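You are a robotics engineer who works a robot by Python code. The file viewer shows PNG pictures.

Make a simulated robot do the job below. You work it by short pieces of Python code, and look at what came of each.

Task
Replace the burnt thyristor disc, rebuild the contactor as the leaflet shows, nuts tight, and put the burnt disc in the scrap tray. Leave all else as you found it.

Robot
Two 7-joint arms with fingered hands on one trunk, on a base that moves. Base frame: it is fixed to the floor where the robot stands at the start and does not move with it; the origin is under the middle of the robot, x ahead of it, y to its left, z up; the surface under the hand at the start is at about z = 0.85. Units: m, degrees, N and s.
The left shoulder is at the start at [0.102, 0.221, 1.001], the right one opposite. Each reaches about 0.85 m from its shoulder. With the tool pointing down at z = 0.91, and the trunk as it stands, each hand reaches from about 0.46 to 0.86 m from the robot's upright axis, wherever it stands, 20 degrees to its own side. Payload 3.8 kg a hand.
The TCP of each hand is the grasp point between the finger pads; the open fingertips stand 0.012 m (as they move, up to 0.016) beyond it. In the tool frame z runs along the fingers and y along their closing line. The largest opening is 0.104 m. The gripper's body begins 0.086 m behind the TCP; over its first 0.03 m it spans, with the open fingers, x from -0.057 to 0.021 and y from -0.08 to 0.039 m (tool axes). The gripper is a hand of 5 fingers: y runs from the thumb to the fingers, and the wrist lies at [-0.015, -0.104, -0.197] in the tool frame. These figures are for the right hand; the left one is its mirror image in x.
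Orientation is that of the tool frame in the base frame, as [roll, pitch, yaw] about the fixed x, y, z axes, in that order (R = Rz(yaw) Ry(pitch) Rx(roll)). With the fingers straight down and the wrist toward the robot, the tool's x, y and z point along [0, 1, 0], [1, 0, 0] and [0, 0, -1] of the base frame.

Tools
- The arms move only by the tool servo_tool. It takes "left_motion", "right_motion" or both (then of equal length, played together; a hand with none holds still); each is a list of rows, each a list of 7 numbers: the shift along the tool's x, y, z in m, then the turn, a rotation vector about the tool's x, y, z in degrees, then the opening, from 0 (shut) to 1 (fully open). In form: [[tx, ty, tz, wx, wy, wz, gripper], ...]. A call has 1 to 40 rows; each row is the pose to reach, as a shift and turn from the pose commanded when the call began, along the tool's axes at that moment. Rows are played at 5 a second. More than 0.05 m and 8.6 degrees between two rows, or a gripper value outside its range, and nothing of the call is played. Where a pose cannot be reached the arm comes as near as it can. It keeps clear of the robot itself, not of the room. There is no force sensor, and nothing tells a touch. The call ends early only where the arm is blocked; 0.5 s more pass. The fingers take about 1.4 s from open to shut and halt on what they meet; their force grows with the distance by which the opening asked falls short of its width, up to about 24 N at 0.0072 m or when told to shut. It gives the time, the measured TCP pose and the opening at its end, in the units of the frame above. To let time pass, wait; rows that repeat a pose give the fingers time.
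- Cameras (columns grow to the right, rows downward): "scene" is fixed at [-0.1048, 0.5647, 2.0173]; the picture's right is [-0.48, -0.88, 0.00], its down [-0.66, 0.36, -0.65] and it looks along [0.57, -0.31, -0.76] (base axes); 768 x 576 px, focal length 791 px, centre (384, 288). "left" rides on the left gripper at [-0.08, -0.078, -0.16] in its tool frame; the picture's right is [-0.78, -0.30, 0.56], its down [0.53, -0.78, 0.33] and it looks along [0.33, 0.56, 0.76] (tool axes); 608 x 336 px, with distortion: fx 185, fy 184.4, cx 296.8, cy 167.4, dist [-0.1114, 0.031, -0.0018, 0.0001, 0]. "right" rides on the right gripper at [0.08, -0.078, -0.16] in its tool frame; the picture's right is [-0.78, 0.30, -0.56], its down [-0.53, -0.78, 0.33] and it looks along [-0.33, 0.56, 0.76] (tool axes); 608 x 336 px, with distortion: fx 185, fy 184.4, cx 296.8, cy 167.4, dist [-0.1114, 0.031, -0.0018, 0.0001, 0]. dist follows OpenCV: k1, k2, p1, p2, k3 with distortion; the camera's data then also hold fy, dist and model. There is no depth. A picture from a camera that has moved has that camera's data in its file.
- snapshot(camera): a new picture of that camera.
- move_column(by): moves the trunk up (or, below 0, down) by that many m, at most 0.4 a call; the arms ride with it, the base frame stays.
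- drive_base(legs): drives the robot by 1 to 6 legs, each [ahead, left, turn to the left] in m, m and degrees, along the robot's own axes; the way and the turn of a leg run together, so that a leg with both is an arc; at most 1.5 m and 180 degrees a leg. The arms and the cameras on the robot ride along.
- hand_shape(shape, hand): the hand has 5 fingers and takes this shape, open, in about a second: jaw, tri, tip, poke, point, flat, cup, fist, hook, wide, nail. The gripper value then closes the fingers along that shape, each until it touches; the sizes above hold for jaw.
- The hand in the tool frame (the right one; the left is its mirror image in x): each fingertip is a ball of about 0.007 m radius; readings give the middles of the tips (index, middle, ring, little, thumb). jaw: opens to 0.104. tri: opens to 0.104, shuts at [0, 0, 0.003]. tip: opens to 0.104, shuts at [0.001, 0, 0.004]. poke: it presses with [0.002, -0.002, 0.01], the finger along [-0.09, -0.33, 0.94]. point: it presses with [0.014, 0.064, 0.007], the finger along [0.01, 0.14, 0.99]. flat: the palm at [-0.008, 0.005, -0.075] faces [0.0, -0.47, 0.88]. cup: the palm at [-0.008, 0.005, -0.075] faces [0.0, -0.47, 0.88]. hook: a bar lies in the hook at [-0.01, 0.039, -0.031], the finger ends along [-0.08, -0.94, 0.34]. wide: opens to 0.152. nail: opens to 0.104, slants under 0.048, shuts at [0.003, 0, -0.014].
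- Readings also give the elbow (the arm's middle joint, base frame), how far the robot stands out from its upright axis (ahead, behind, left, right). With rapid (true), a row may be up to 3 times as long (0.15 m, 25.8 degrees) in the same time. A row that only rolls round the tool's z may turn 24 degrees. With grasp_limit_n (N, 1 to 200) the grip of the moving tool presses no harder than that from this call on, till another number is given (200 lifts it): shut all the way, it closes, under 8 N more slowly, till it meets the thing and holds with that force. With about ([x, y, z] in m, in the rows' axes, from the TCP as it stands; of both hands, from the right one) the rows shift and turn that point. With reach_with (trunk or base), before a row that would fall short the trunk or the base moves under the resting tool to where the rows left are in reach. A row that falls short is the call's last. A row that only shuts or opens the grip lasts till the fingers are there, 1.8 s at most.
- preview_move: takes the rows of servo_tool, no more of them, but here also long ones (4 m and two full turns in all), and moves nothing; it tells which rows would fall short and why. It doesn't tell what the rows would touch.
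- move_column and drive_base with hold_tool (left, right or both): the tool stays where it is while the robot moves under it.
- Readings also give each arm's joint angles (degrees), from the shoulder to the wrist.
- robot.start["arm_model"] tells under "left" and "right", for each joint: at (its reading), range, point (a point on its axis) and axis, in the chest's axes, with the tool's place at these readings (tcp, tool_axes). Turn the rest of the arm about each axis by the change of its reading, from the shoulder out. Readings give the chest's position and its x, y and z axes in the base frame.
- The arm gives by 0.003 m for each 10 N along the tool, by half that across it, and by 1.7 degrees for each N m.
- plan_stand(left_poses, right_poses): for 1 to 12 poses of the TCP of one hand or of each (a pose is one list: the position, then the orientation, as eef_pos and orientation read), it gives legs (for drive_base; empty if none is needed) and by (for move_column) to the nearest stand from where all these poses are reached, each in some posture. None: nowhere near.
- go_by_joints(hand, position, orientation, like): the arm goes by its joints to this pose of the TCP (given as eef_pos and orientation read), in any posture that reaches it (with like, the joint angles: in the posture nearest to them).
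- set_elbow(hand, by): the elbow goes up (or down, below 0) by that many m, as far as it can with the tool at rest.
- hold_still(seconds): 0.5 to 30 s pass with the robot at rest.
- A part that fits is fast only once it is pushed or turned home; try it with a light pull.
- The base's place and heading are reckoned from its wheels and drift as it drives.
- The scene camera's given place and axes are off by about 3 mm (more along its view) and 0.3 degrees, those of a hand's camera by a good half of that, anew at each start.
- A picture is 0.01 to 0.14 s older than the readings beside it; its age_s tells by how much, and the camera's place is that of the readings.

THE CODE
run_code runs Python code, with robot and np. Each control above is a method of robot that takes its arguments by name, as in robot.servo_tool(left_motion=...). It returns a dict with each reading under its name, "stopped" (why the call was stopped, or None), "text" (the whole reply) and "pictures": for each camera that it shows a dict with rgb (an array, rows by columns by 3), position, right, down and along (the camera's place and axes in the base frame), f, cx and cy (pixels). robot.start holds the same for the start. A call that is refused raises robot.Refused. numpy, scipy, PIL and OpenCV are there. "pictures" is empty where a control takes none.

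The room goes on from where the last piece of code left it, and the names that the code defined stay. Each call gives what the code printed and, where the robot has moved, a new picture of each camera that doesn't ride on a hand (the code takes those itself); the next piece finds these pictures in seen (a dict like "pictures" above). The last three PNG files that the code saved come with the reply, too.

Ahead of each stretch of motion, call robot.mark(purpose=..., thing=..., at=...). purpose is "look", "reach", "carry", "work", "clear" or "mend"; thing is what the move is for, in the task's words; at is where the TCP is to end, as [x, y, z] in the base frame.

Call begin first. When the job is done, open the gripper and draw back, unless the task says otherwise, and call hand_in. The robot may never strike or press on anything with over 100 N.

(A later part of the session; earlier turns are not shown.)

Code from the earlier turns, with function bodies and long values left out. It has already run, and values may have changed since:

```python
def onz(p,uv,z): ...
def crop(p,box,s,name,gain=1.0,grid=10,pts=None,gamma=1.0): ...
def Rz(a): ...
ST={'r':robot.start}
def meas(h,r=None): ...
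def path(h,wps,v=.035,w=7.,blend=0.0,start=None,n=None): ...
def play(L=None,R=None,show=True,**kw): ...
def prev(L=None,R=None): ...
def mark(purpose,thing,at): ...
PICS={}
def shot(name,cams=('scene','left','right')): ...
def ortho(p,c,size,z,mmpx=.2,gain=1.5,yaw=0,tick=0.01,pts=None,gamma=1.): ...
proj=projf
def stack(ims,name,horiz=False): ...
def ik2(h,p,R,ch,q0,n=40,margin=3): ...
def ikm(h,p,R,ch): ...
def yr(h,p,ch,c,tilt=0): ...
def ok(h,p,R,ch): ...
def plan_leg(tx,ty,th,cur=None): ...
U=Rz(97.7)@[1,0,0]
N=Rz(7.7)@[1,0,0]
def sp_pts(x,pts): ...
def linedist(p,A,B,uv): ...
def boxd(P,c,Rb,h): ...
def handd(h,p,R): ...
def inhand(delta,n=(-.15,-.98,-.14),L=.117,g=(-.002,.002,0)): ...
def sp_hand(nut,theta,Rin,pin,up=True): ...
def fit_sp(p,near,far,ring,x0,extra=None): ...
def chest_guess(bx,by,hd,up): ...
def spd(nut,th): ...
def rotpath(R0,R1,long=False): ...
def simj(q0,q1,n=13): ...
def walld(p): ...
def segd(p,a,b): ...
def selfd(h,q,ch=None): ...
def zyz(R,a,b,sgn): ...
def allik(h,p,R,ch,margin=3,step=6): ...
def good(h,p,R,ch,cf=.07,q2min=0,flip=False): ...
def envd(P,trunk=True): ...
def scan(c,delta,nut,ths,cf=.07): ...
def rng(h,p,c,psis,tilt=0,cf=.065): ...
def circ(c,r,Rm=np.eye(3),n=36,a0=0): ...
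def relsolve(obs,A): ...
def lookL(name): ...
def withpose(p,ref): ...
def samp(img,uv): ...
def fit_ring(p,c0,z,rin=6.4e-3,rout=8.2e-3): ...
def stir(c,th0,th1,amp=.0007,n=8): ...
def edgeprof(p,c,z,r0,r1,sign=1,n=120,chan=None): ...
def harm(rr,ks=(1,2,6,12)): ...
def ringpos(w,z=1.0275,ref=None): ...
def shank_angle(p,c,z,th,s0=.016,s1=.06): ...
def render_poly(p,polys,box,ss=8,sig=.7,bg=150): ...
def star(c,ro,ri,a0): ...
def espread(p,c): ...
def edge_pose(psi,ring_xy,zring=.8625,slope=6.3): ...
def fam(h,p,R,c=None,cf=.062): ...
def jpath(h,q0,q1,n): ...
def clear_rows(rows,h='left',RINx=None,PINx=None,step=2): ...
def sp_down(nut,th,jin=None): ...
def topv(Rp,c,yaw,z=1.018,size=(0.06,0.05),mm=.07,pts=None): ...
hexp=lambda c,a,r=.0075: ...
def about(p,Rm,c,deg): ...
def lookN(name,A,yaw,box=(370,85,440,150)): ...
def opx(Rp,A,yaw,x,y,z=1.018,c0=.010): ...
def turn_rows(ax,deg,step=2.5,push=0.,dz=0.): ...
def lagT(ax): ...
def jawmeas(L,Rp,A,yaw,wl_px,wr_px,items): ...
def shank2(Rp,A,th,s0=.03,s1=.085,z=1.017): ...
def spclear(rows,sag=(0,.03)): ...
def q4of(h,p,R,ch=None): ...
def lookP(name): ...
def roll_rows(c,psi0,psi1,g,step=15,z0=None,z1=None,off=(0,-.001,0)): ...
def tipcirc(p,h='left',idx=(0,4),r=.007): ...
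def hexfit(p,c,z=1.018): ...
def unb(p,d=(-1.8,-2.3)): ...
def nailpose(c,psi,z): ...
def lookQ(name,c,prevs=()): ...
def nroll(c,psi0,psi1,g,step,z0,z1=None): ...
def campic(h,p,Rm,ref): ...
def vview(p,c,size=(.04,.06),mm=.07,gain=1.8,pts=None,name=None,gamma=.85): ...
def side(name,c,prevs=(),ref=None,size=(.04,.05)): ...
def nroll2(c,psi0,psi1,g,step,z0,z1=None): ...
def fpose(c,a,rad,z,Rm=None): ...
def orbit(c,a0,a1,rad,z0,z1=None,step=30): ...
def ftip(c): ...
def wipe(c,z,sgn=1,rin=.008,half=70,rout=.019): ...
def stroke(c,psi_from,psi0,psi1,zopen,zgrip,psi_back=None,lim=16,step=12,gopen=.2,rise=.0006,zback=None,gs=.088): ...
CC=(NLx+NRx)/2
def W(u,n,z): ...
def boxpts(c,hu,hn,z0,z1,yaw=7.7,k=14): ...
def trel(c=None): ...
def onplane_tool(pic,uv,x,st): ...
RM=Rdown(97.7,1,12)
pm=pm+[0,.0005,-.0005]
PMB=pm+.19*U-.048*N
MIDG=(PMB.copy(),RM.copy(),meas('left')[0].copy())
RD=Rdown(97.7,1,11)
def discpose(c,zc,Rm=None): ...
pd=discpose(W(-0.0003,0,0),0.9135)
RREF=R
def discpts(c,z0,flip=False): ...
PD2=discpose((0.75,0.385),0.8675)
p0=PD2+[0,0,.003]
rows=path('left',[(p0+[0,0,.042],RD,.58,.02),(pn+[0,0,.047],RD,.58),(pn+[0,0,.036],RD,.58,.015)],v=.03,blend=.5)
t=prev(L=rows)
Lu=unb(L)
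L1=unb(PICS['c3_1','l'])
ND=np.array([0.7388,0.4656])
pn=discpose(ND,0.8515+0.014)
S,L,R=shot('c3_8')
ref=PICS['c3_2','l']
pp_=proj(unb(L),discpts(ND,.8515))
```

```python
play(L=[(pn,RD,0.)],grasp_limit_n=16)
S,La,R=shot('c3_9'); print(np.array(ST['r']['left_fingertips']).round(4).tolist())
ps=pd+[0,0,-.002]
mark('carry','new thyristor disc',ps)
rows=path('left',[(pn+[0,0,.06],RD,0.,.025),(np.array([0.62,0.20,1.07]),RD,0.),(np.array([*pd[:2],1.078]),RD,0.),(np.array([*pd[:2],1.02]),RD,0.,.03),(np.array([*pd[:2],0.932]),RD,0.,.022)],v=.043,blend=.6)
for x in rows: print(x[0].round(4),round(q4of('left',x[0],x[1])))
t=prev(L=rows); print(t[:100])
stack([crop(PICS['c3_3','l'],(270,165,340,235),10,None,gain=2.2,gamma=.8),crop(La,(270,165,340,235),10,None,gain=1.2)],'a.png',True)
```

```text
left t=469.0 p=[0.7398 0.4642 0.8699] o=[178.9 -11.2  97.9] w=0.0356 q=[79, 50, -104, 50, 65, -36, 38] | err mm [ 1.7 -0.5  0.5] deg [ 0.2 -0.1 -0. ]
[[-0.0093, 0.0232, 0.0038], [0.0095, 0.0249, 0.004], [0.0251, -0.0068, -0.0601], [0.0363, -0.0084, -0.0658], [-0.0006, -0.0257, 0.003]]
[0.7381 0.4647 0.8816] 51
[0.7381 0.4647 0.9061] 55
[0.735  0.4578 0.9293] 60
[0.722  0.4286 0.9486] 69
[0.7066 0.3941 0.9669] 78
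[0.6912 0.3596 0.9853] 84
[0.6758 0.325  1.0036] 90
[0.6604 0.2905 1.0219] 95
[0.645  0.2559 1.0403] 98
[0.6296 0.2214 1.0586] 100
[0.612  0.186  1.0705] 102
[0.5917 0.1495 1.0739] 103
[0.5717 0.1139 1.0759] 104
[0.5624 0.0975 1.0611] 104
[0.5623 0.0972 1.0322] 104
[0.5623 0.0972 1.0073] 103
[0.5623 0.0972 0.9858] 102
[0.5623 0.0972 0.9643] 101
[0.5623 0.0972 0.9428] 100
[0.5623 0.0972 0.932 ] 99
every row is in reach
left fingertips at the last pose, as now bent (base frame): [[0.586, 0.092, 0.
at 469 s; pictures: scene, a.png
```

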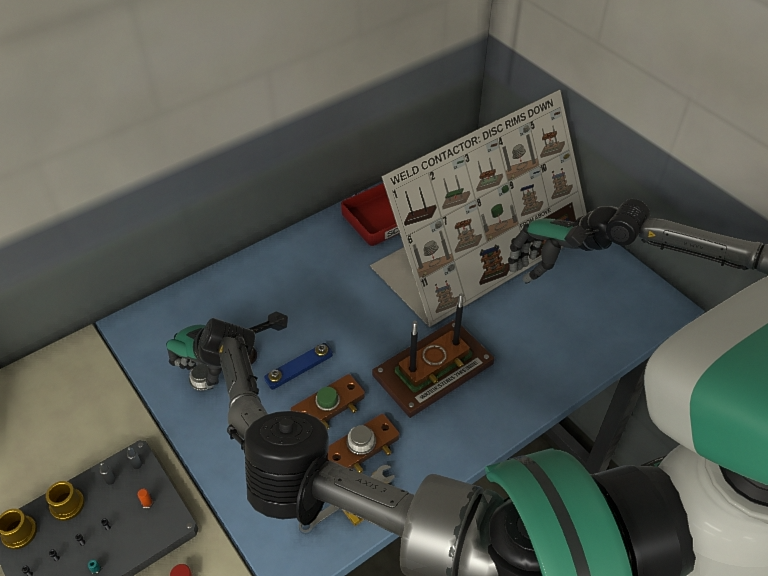

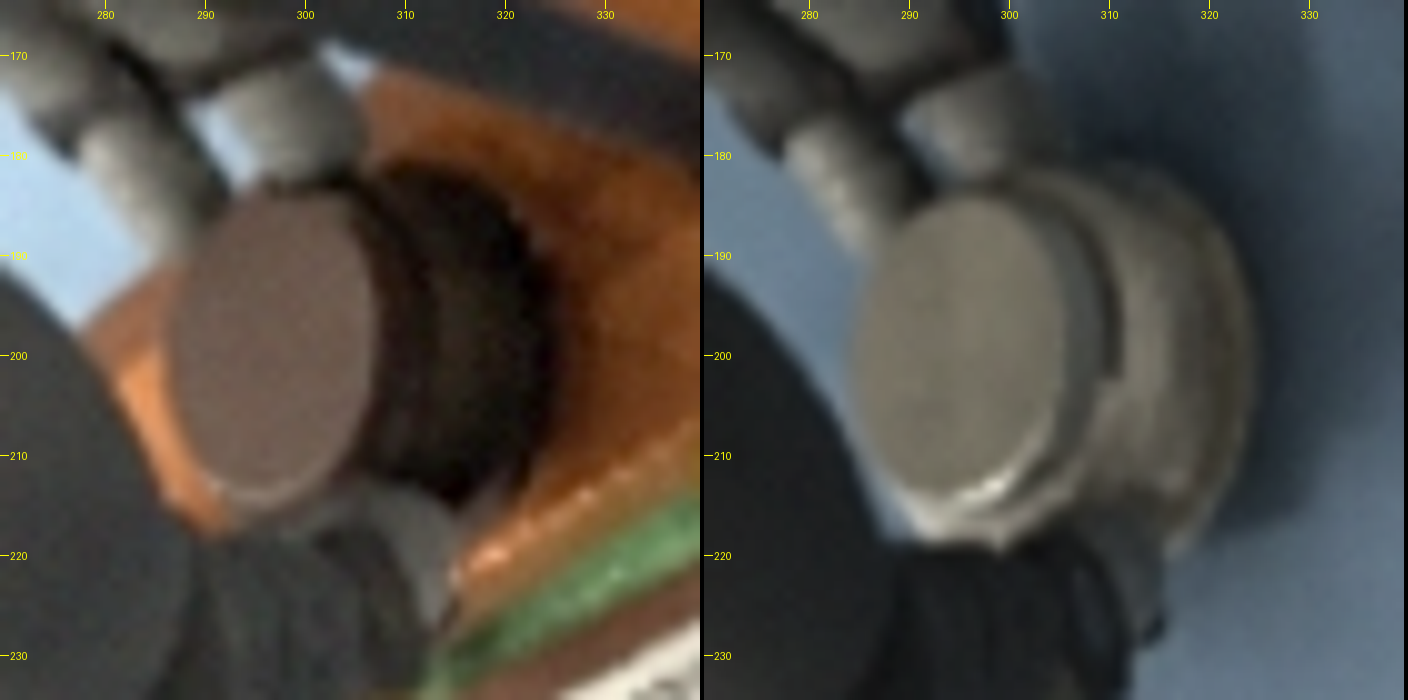

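```python
play(L=rows)
S,L,R=shot('c3_10'); print(np.array(ST['r']['left_fingertips']).round(4).tolist())
stack([crop(La,(270,165,340,235),10,None,gain=1.2),crop(L,(270,165,340,235),10,None,gain=1.2)],'a.png',True)
stack([crop(PICS['c3_4','r'],(70,125,170,205),7,None,gain=1.6),crop(R,(70,125,170,205),7,None,gain=1.6)],'b.png',True)
```

```text
left t=473.6 p=[0.5608 0.094  0.9318] o=[179.  -11.2  97.9] w=0.0355 q=[90, 31, -107, 99, 46, -84, 94] | err mm [-1.5 -3.2 -0.2] deg [0.2 0.  0. ]
[[-0.0093, 0.0232, 0.0038], [0.0085, 0.0254, 0.0023], [0.0253, -0.0043, -0.0661], [0.0373, -0.006, -0.0711], [-0.0001, -0.0248, 0.0025]]
at 474 s; pictures: scene, a.png, b.png
```

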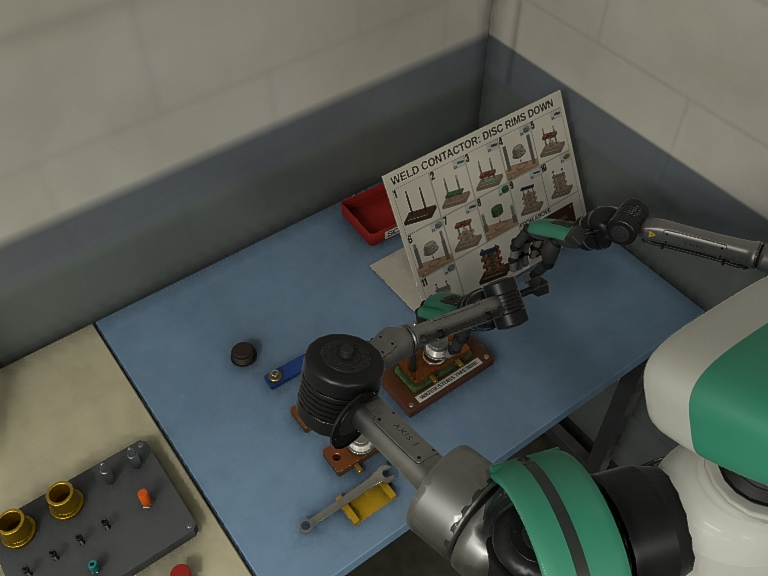

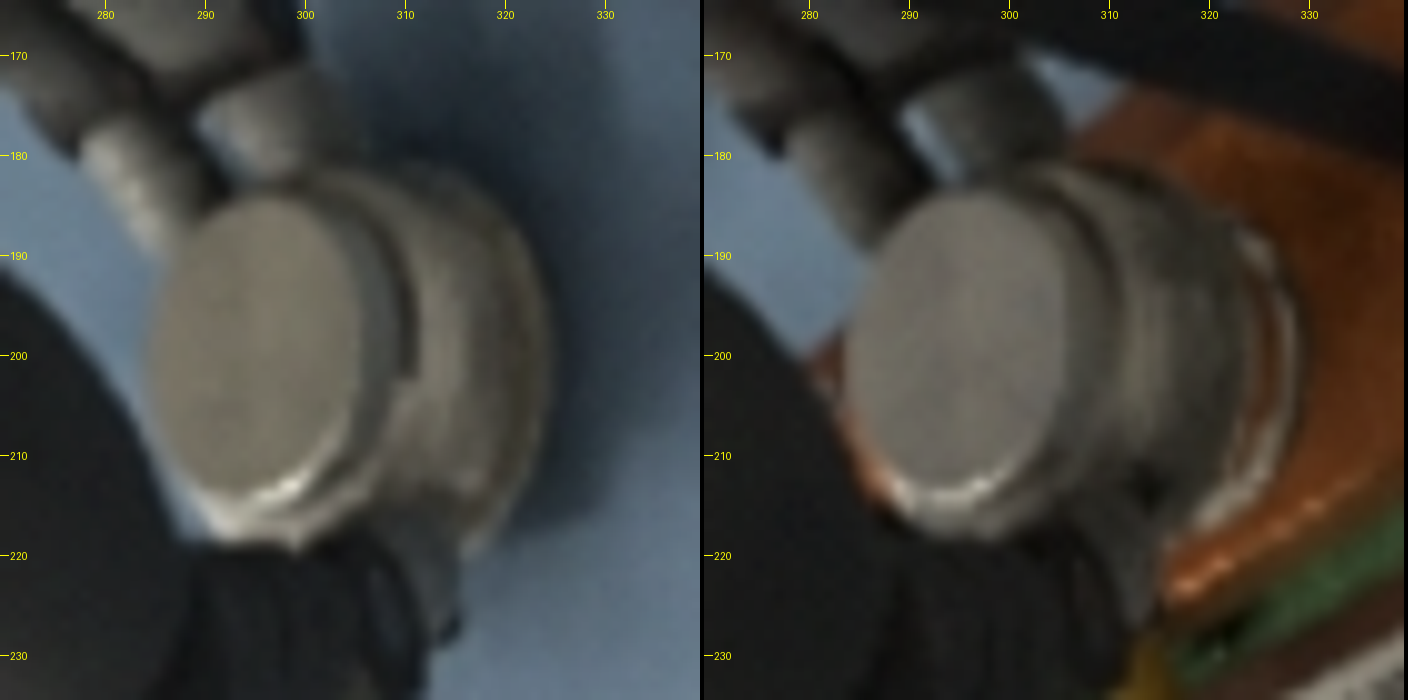

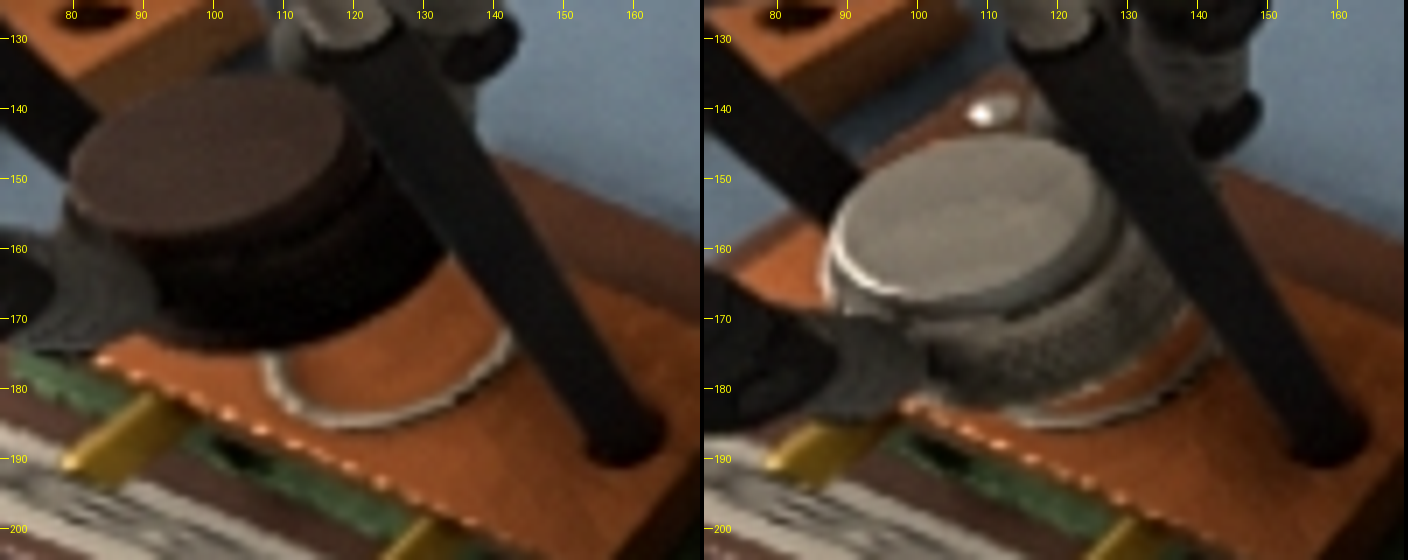

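```python
play(L=path('left',[(np.array([*pd[:2],0.922]),RD,0.)],v=.006))
S,L,R=shot('c3_11')
stack([crop(PICS['c3_3','l'],(270,120,390,235),6,None,gain=2.),crop(L,(270,120,390,235),6,None,gain=1.6)],'a.png',True)
Rr=withpose(R,RREF)
stack([crop(PICS['c3_2','r'],(80,135,160,200),9,None,gain=2.,pts=proj(Rr,circ(np.array([*CC[:2],.923]),.017,np.eye(3),28))),crop(R,(80,135,160,200),9,None,gain=1.6,pts=proj(Rr,circ(np.array([*CC[:2],.923+.006]),.017,np.eye(3),28)))],'b.png',True)
```

```text
left t=474.4 p=[0.5614 0.0962 0.9226] o=[178.8 -11.2  98. ] w=0.0355 q=[89, 31, -108, 98, 45, -83, 94] | err mm [-0.9 -1.   0.6] deg [ 0.2 -0.1  0.1]
at 474 s; pictures: scene, a.png, b.png
```

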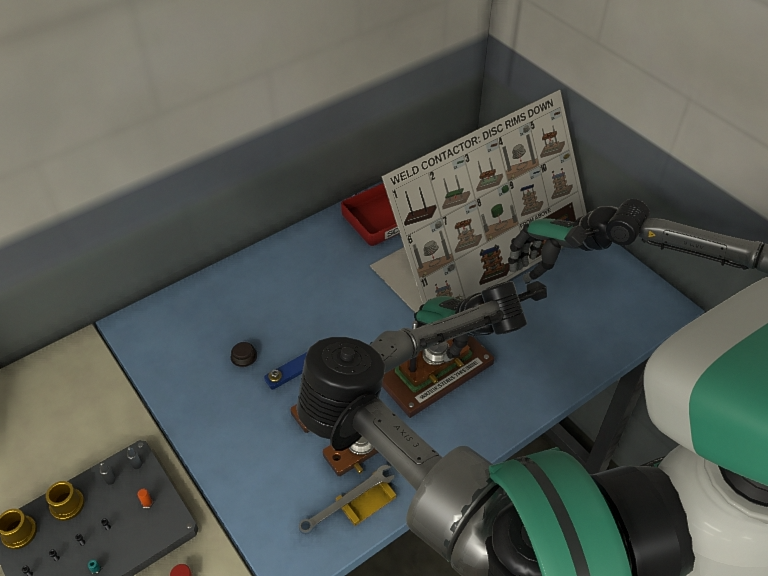

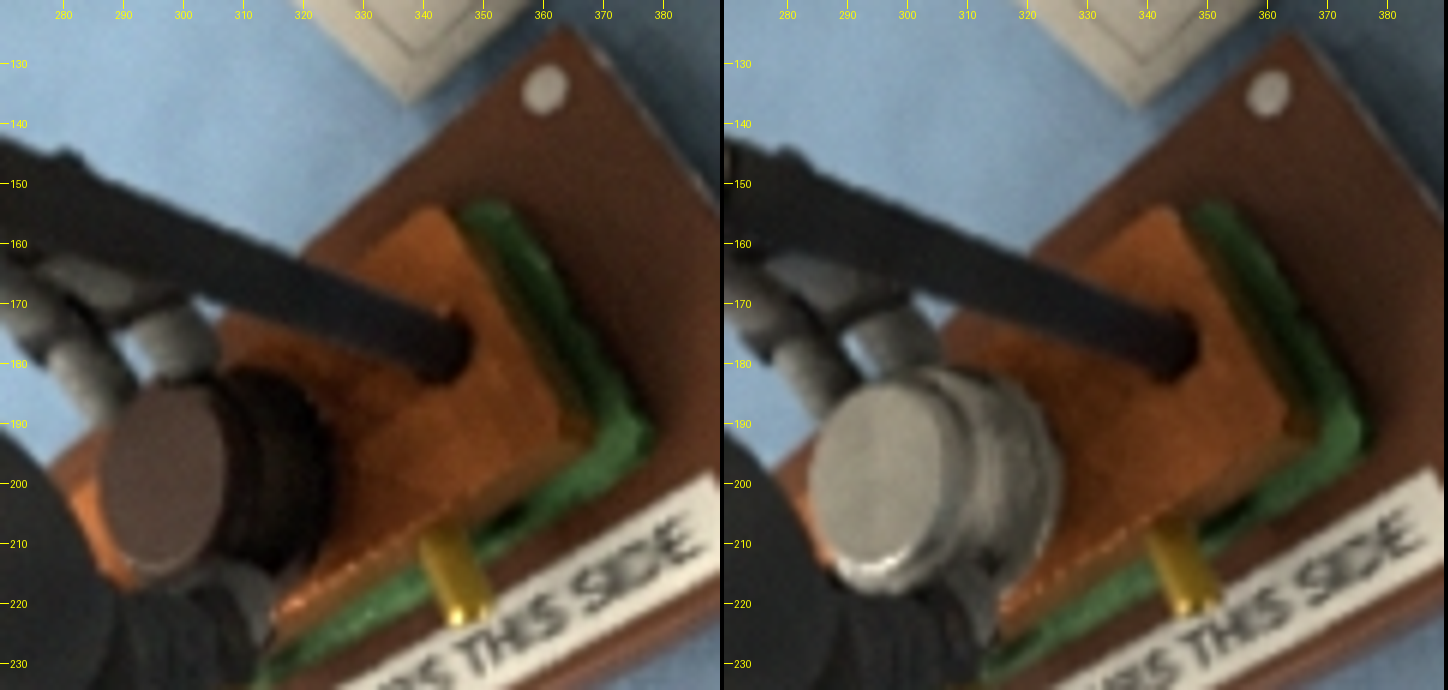

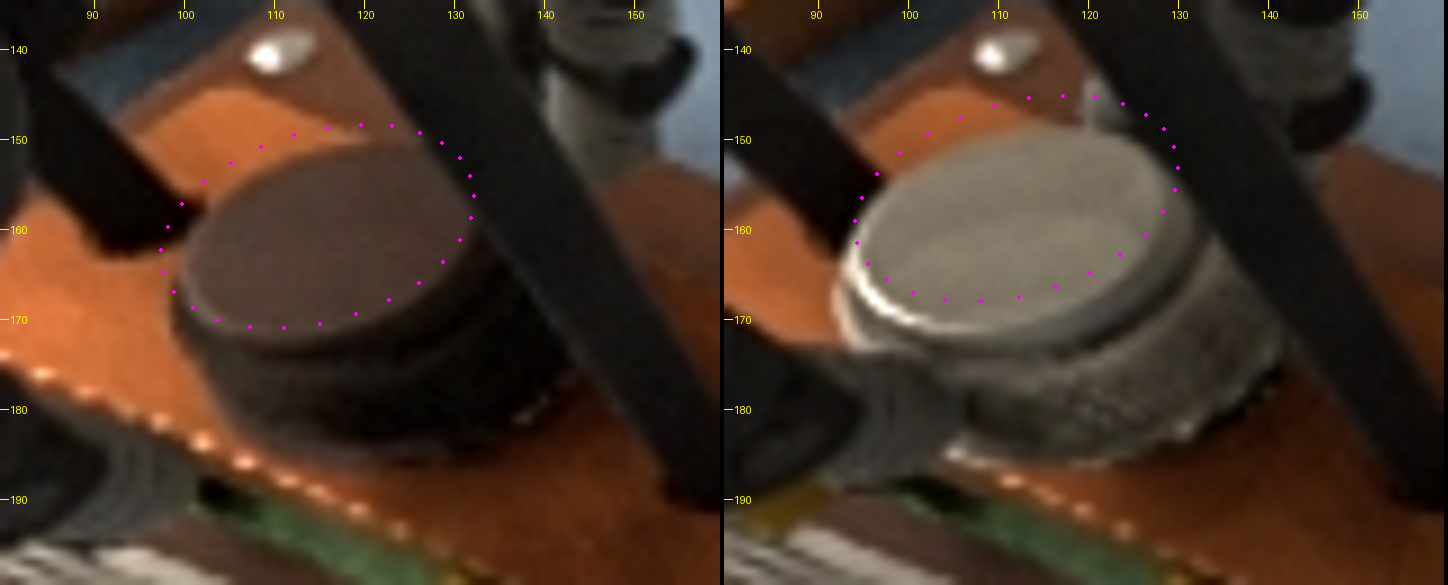

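```python
R7=withpose(PICS['c3_7','r'],RREF); L4=unb(PICS['c3_4','l'])
stack([ortho(R7,CC,(.07,.07),.899,mmpx=.1,gain=1.6,yaw=7.7,tick=.005,pts=circ(np.array([*CC[:2],.899]),.0195,np.eye(3),36)),ortho(L4,CC,(.07,.07),.899,mmpx=.1,gain=1.6,yaw=7.7,tick=.005,pts=circ(np.array([*CC[:2],.899]),.0195,np.eye(3),36))],'a.png',True)
zt=.923+.0065
stack([ortho(withpose(R,RREF),CC,(.06,.06),zt,mmpx=.1,gain=1.4,yaw=7.7,tick=.005,pts=circ(np.array([*CC[:2],zt]),.016,np.eye(3),36)),ortho(unb(L),CC,(.06,.06),zt,mmpx=.1,gain=1.4,yaw=7.7,tick=.005,pts=circ(np.array([*CC[:2],zt]),.016,np.eye(3),36))],'b.png',True)
zt=.923
stack([ortho(withpose(PICS['c3_2','r'],RREF),CC,(.06,.06),zt,mmpx=.1,gain=2.4,yaw=7.7,tick=.005,pts=circ(np.array([*CC[:2],zt]),.016,np.eye(3),36)),ortho(unb(PICS['c3_2','l']),CC,(.06,.06),zt,mmpx=.1,gain=2.4,yaw=7.7,tick=.005,pts=circ(np.array([*CC[:2],zt]),.016,np.eye(3),36))],'c.png',True)
```

```text
at 474 s; pictures: a.png, b.png, c.png
```

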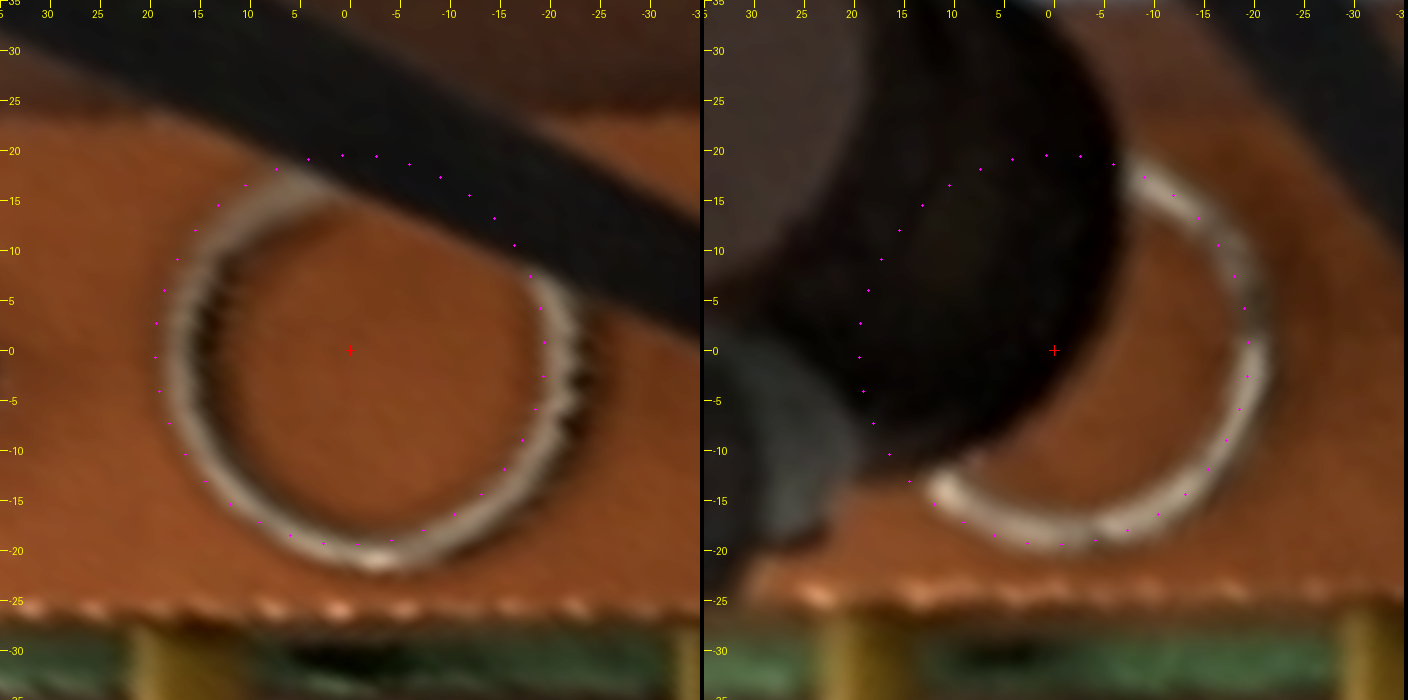

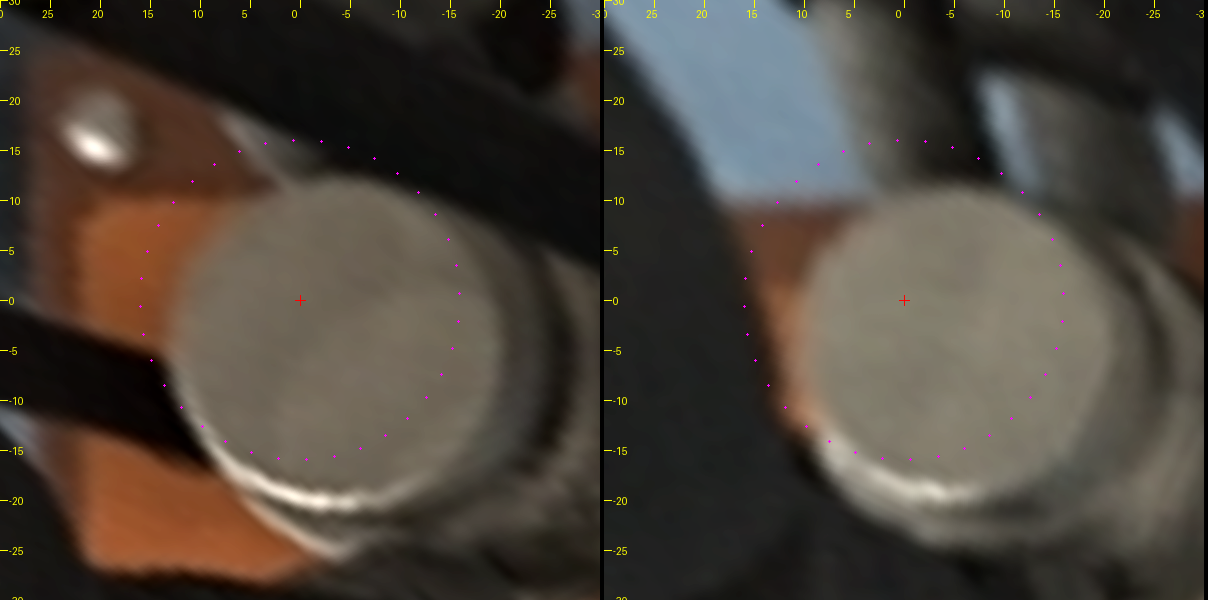

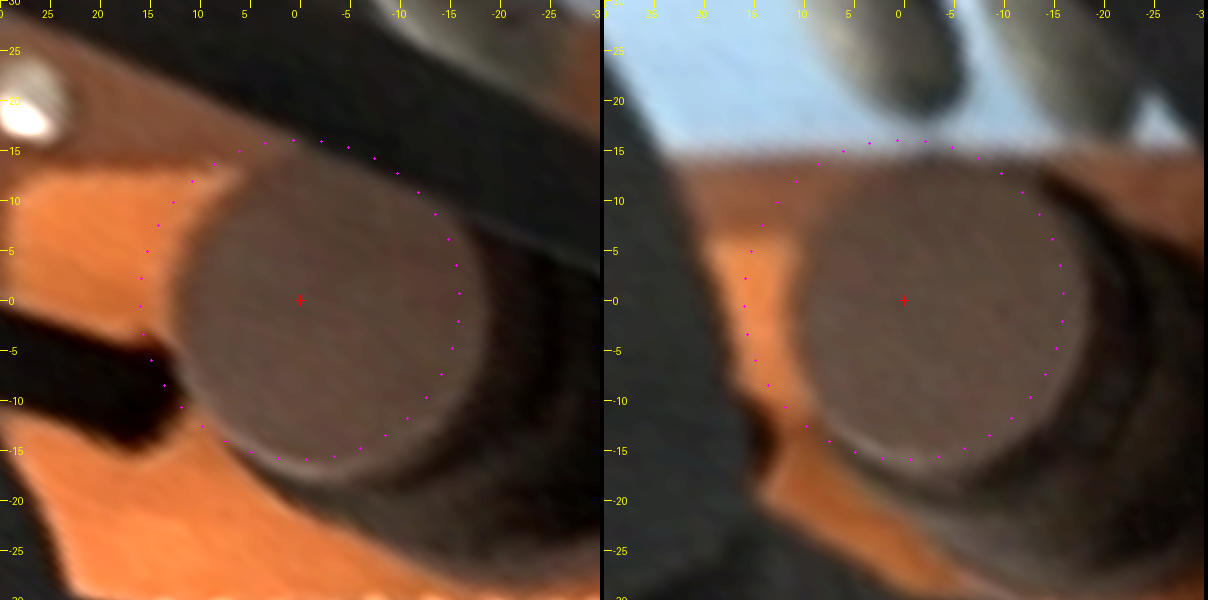

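```python
N3=np.array([*N[:2],0]);U3=np.array([*U[:2],0])
q=np.array([*pd[:2],0.9195])+.0018*N3+.0005*U3
play(L=[(q,RD,0.)])
S,L,R=shot('c3_12')
zt=.923+meas('left')[0][2]-.9160
print(zt)
def discview(L,R,zt,name='b.png'):
    stack([ortho(withpose(R,RREF),CC,(.06,.06),zt,mmpx=.1,gain=1.4,yaw=7.7,tick=.005,pts=circ(W(-.003,-.0018,zt),.016,np.eye(3),36)),ortho(unb(L),CC,(.06,.06),zt,mmpx=.1,gain=1.4,yaw=7.7,tick=.005,pts=circ(W(-.0036,-.0012,zt),.016,np.eye(3),36))],name,True)
discview(L,R,zt)
```

```text
left t=474.9 p=[0.5639 0.0964 0.9199] o=[178.9 -11.1  98. ] w=0.0355 q=[88, 31, -108, 98, 45, -83, 94] | err mm [-0.1 -1.6  0.4] deg [ 0.1 -0.1  0.1]
0.9269000000000002
at 475 s; pictures: scene, b.png
```

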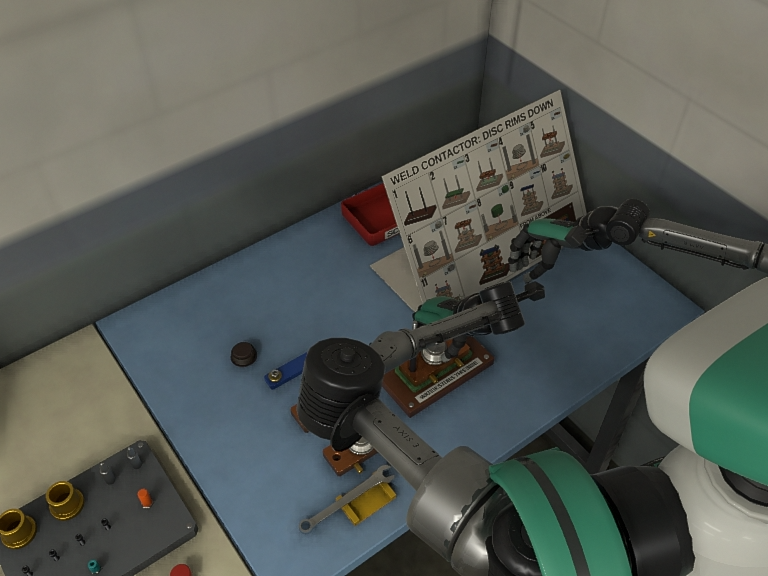

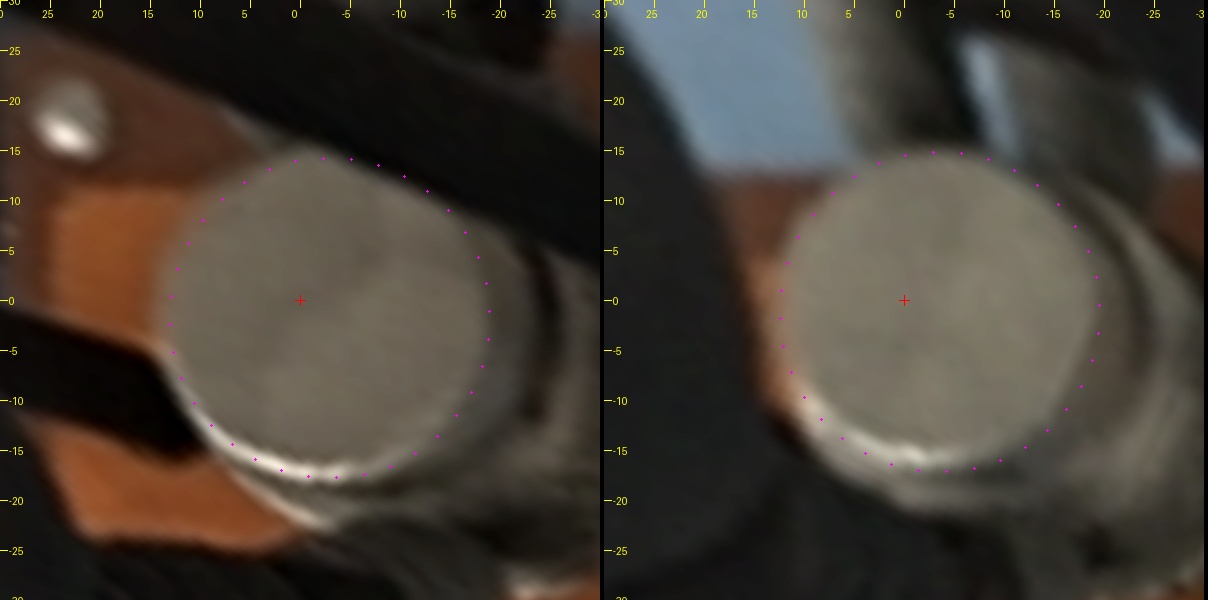

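```python
q2=q+[0,0,-.0055]
play(L=[(q+[0,0,-.003],RD,0.),(q2,RD,0.)])
S,L,R=shot('c3_13')
discview(L,R,.923)
stack([crop(PICS['c3_2','r'],(80,135,160,200),9,None,gain=2.),crop(R,(80,135,160,200),9,None,gain=1.6)],'a.png',True)
```

```text
left t=475.5 p=[0.5643 0.0977 0.915 ] o=[178.8 -11.   97.9] w=0.0355 q=[88, 31, -108, 98, 44, -82, 94] | err mm [ 0.3 -0.3  1. ] deg [ 0.  -0.2 -0. ]
at 476 s; pictures: scene, b.png, a.png
```

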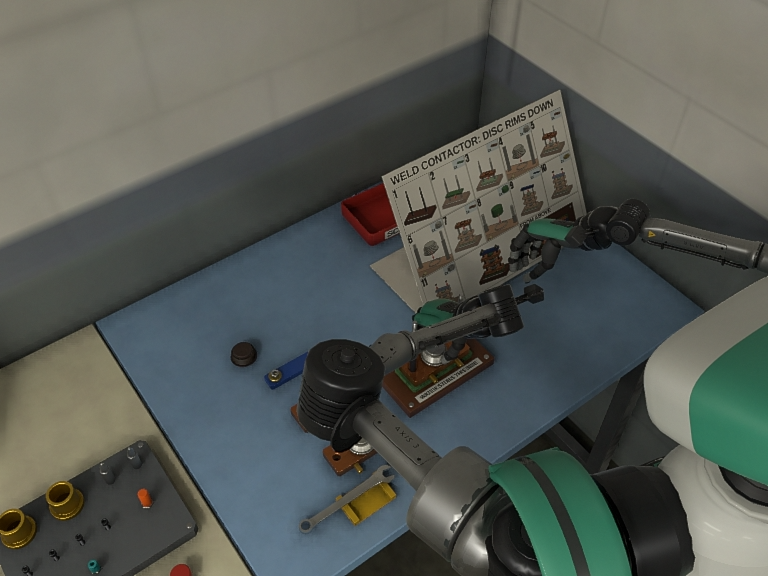

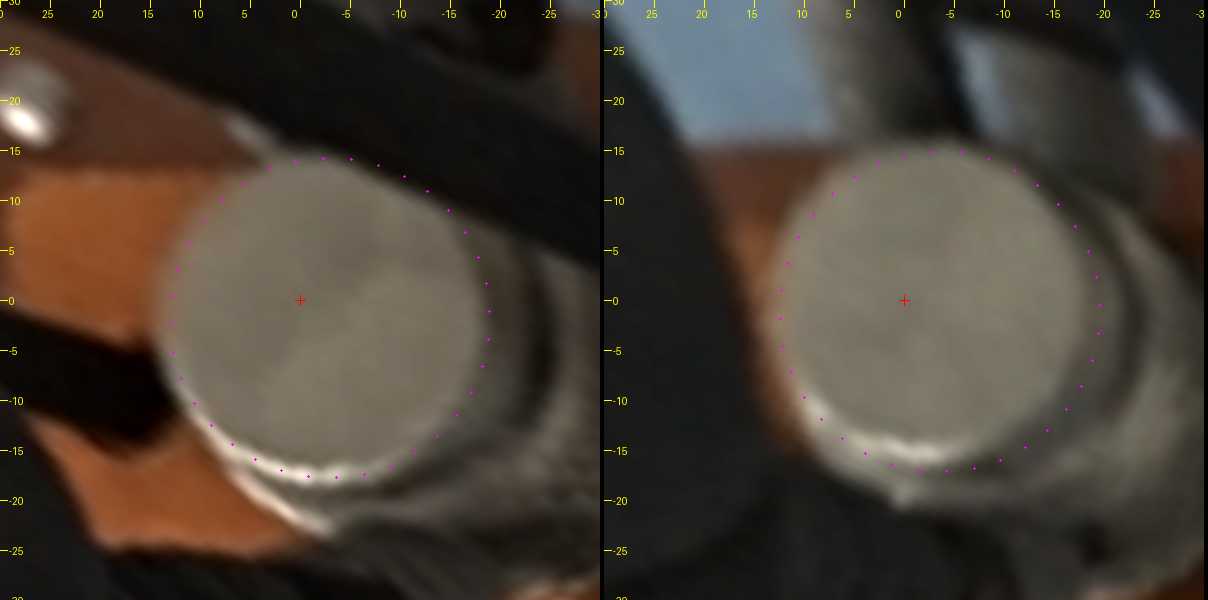

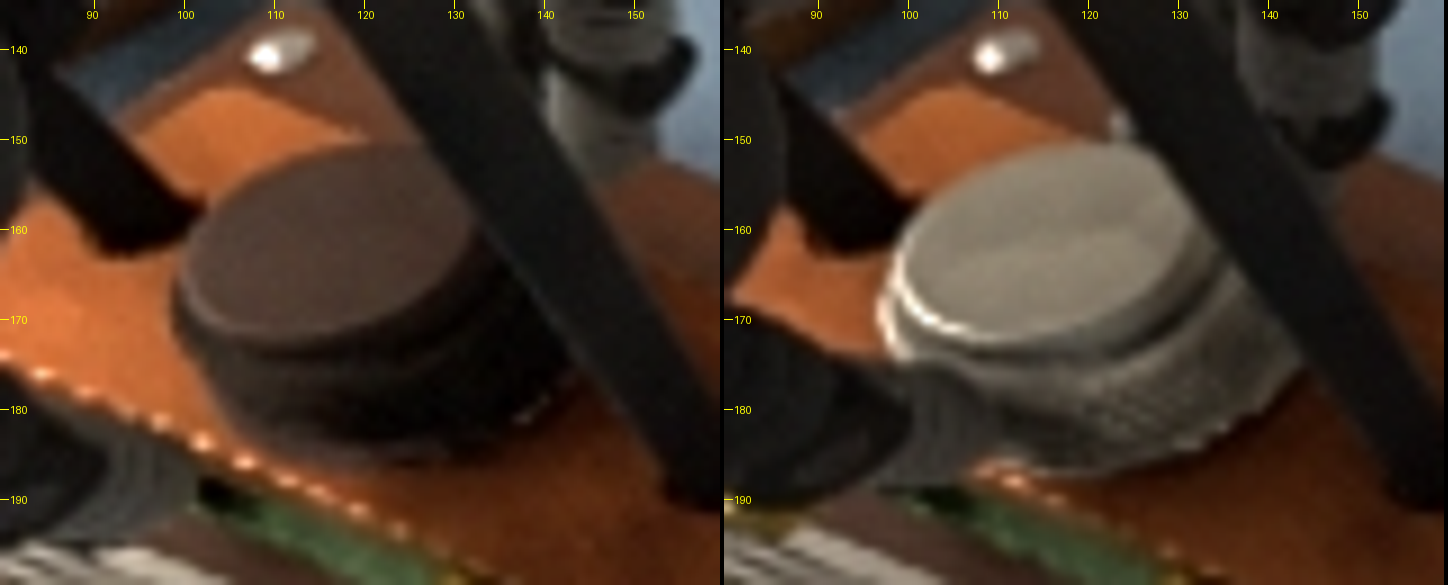

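```python
print(MIDG,PMB,pm)
mark('clear','new thyristor disc',[*pd[:2],1.06])
play(L=[(q2,RD,.54)],show=False)
S,L,R=shot('c3_14')
rows=path('left',[(np.array([*q2[:2],0.96]),RD,.56,.022),(np.array([*q2[:2],1.068]),RD,.6,.04),(np.array([0.53,0.19,1.06]),RM,.6),(PMB+[0.003,-0.008,.09],RM,.6),(PMB+[0,0,.04],RM,.6,.025)],v=.04,blend=.6)
for x in rows: print(x[0].round(4),round(q4of('left',x[0],x[1])))
t=prev(L=rows); print(t[:100])
stack([crop(PICS['c3_2','r'],(80,135,160,200),9,None,gain=2.),crop(R,(80,135,160,200),9,None,gain=1.6)],'a.png',True)
stack([crop(PICS['c3_2','l'],(270,165,350,235),9,None,gain=2.),crop(L,(270,165,350,235),9,None,gain=1.6)],'b.png',True)
```

```text
(array([0.49  , 0.2794, 0.8625]), array([[-0.1347,  0.9908, -0.0109],
       [ 0.9688,  0.134 ,  0.2083],
       [ 0.2079,  0.0175, -0.978 ]]), array([0.4901, 0.2784, 0.8662])) [0.49   0.2794 0.8625] [0.563  0.0976 0.9344]
[0.564  0.098  0.9248] 98
[0.564  0.098  0.9464] 100
[0.564  0.098  0.9753] 102
[0.564 0.098 1.014] 103
[0.5635 0.0994 1.0516] 104
[0.5555 0.1209 1.066 ] 108
[0.5419 0.1577 1.0628] 115
[0.5291 0.1911 1.053 ] 121
[0.5183 0.2157 1.0261] 125
[0.5079 0.2386 0.9959] 128
[0.4977 0.261  0.9658] 129
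[0.4922 0.2735 0.9389] 129
[0.4907 0.2775 0.9146] 127
[0.49   0.2794 0.9025] 126
every row is in reach
left fingertips at the last pose, as now bent (base frame): [[0.525, 0.276, 0.
at 477 s; pictures: scene, a.png, b.png
```

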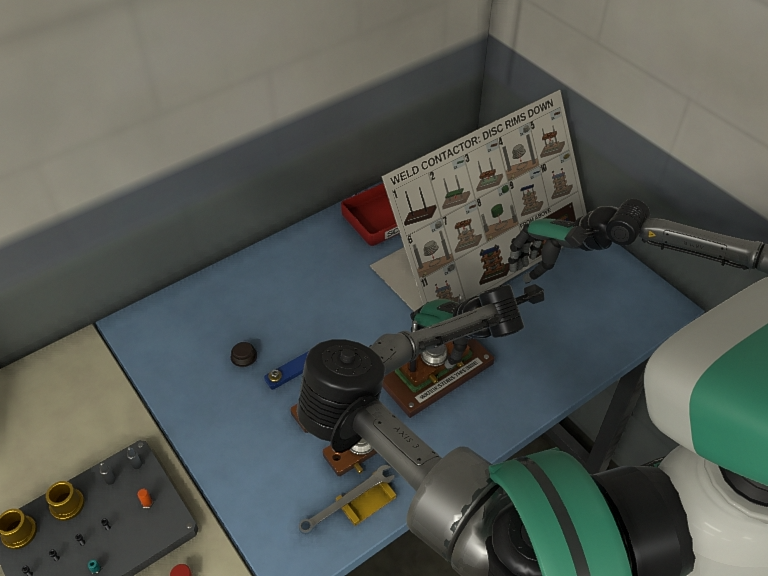

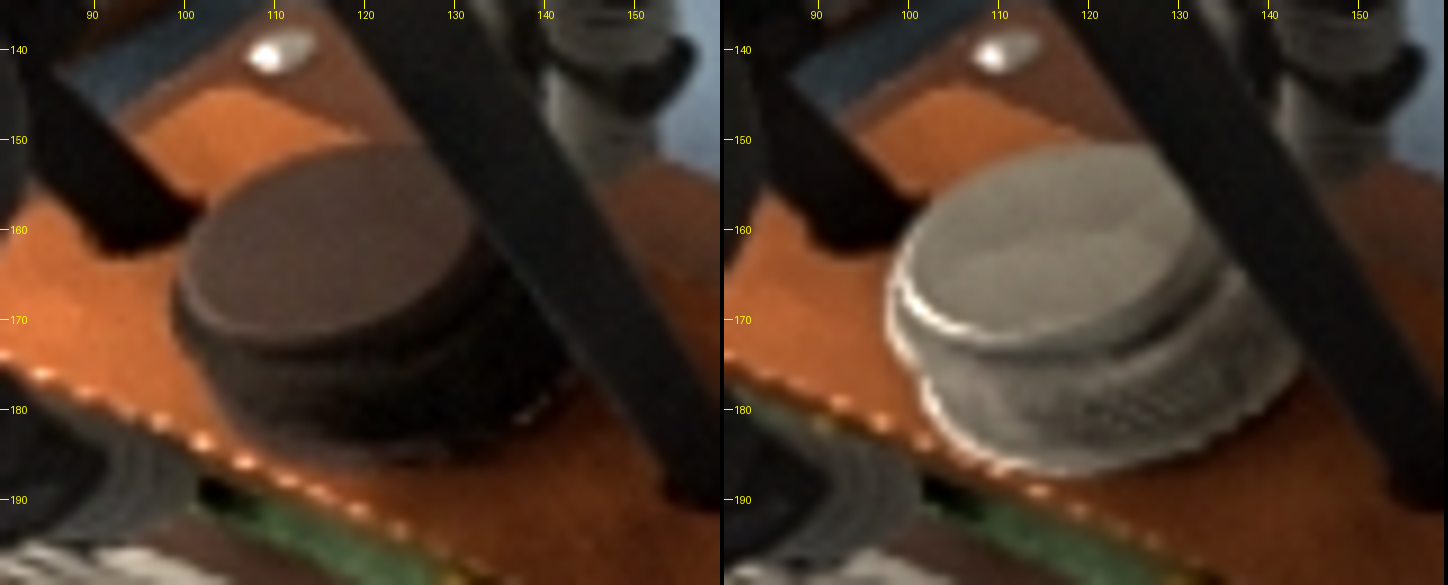

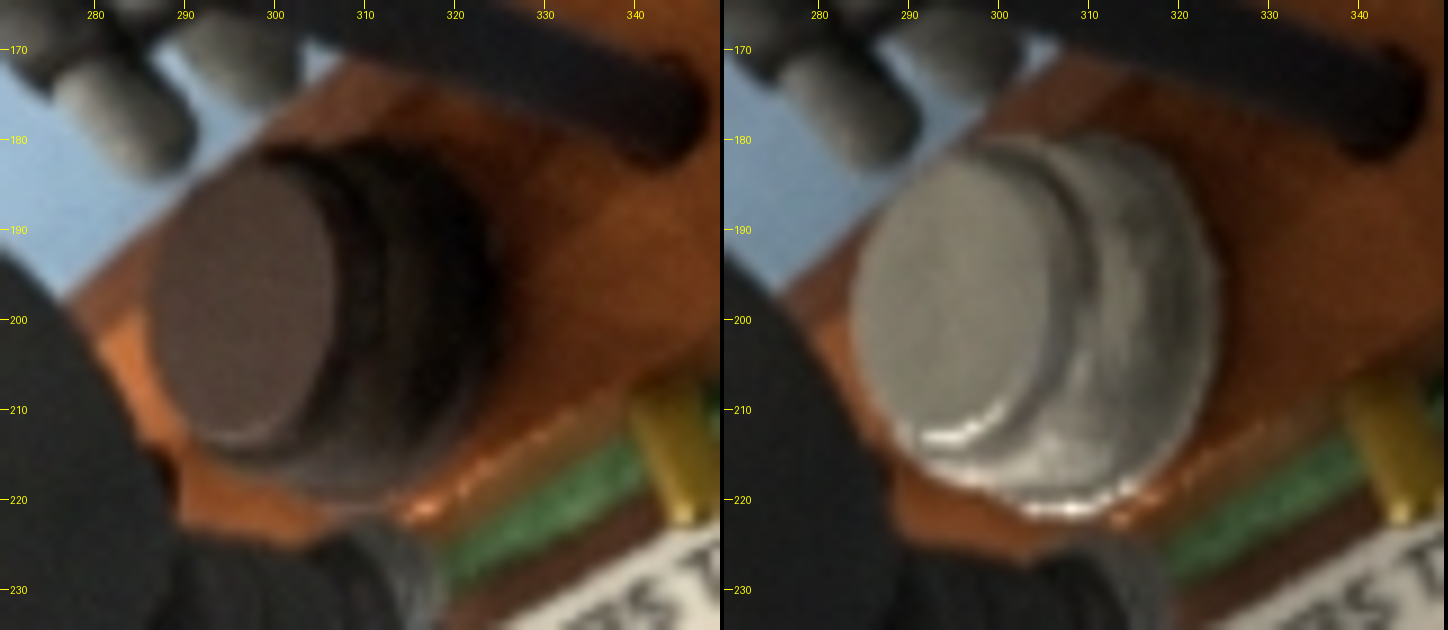

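```python
mark('reach','middle cooling block with the good disc',PMB)
rows=path('left',[(np.array([*q2[:2],0.96]),RD,.56,.022),(np.array([*q2[:2],1.068]),RD,.6,.04),(np.array([0.53,0.19,1.06]),RM,.62),(PMB+[0.003,-0.008,.09],RM,.62),(PMB+[0,0,.04],RM,.62,.025),(PMB+[0,0,.016],RM,.62,.014)],v=.04,blend=.6)
play(L=rows)
S,L,R=shot('c3_15')
for k in range(76,84):
    if ('c2_%d'%k,'l') in PICS:
        s=PICS['c2_%d'%k,'l']['state']; print(k,s['time_s'],s['left_eef_pos'],s['left_gripper_width'])
def blockpts(c,zt,yaw=7.7):
    Rb=Rz(yaw); P=[]
    for s in(-1,1):
        P.append(circ(np.array([*c[:2],zt])+Rb@[0,s*.048,0],.0062,np.eye(3),12))
        for t in np.linspace(-1,1,13): P.append([np.array([*c[:2],zt])+Rb@[s*.0235,t*.06,0]])
        for t in np.linspace(-1,1,6): P.append([np.array([*c[:2],zt])+Rb@[t*.0235,s*.06,0]])
    return np.vstack(P)
cM=PMB+(CC-pm)*[1,1,0]
stack([ortho(unb(L),cM,(.09,.15),.865,mmpx=.13,gain=1.5,yaw=7.7,pts=blockpts(cM,.865))],'a.png')
```

```text
left t=480.7 p=[0.4905 0.2793 0.8779] o=[179.  -11.8  97.7] w=0.0627 q=[86, 67, -117, 124, 27, -75, 93] | err mm [ 0.5 -0.1 -0.6] deg [-0.2 -0.  -0.2]
76 434.5 [0.586, 0.2937, 0.8636] 0.0403
77 436.6 [0.5887, 0.2947, 0.9204] 0.0671
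78 439.4 [0.5631, 0.0964, 0.9585] 0.0655
79 443.2 [0.5636, 0.0971, 0.9348] 0.0426
80 444.6 [0.5628, 0.0974, 0.9687] 0.0402
81 448.1 [0.4879, 0.2772, 0.8747] 0.0389
82 449.3 [0.4901, 0.2784, 0.8662] 0.0392
83 451.4 [0.4873, 0.2782, 0.9221] 0.0644
at 481 s; pictures: scene, a.png
```

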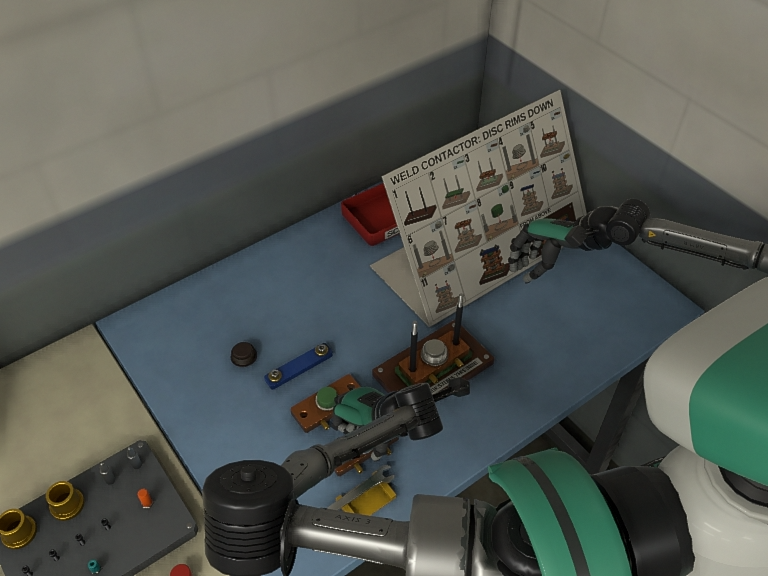

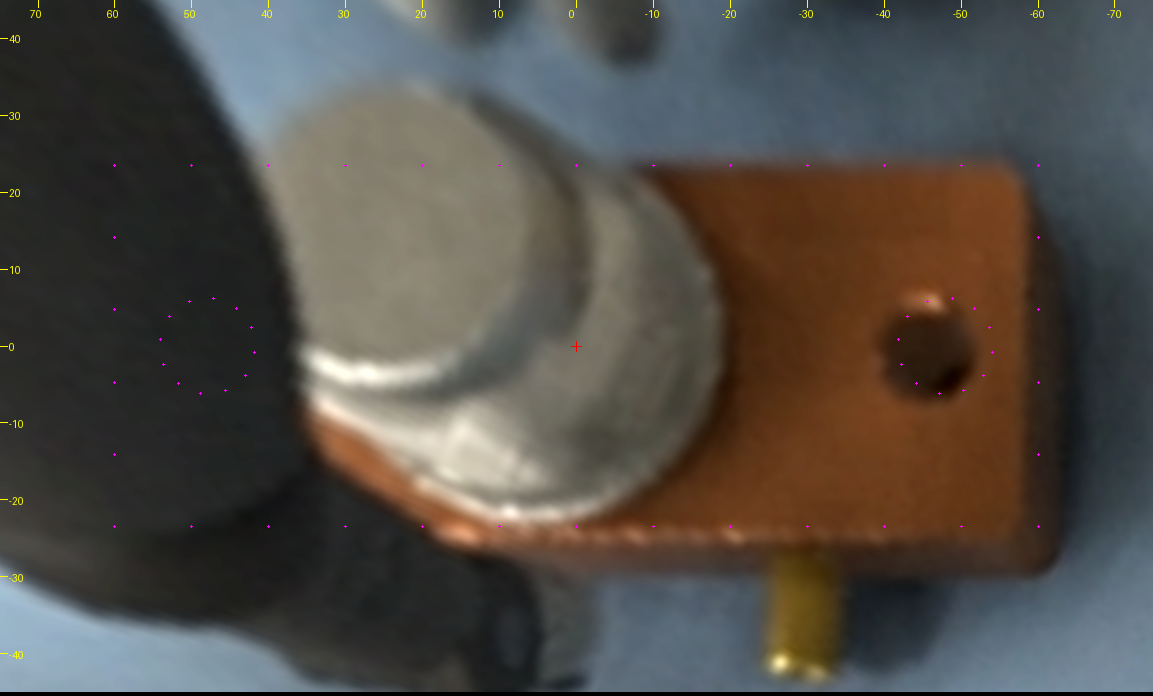

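```python
pg=PMB+.0015*U3+[0,0,.0002]
play(L=path('left',[(pg,RM,.6)],v=.009))
S,L,R=shot('c3_16')
stack([crop(PICS['c2_79','l'],(270,140,370,235),7,None,gain=1.6),crop(L,(270,140,370,235),7,None,gain=1.6)],'a.png',True)
stack([crop(PICS['c2_80','l'],(270,140,370,235),7,None,gain=1.6),crop(PICS['c2_81','l'],(270,140,370,235),7,None,gain=1.6)],'b.png',True)
```

```text
left t=481.6 p=[0.4901 0.2793 0.8625] o=[178.7 -11.8  97.9] w=0.0611 q=[84, 66, -117, 122, 25, -74, 95] | err mm [ 0.3 -1.6 -0.2] deg [-0.2 -0.3 -0.1]
at 482 s; pictures: scene, a.png, b.png
```

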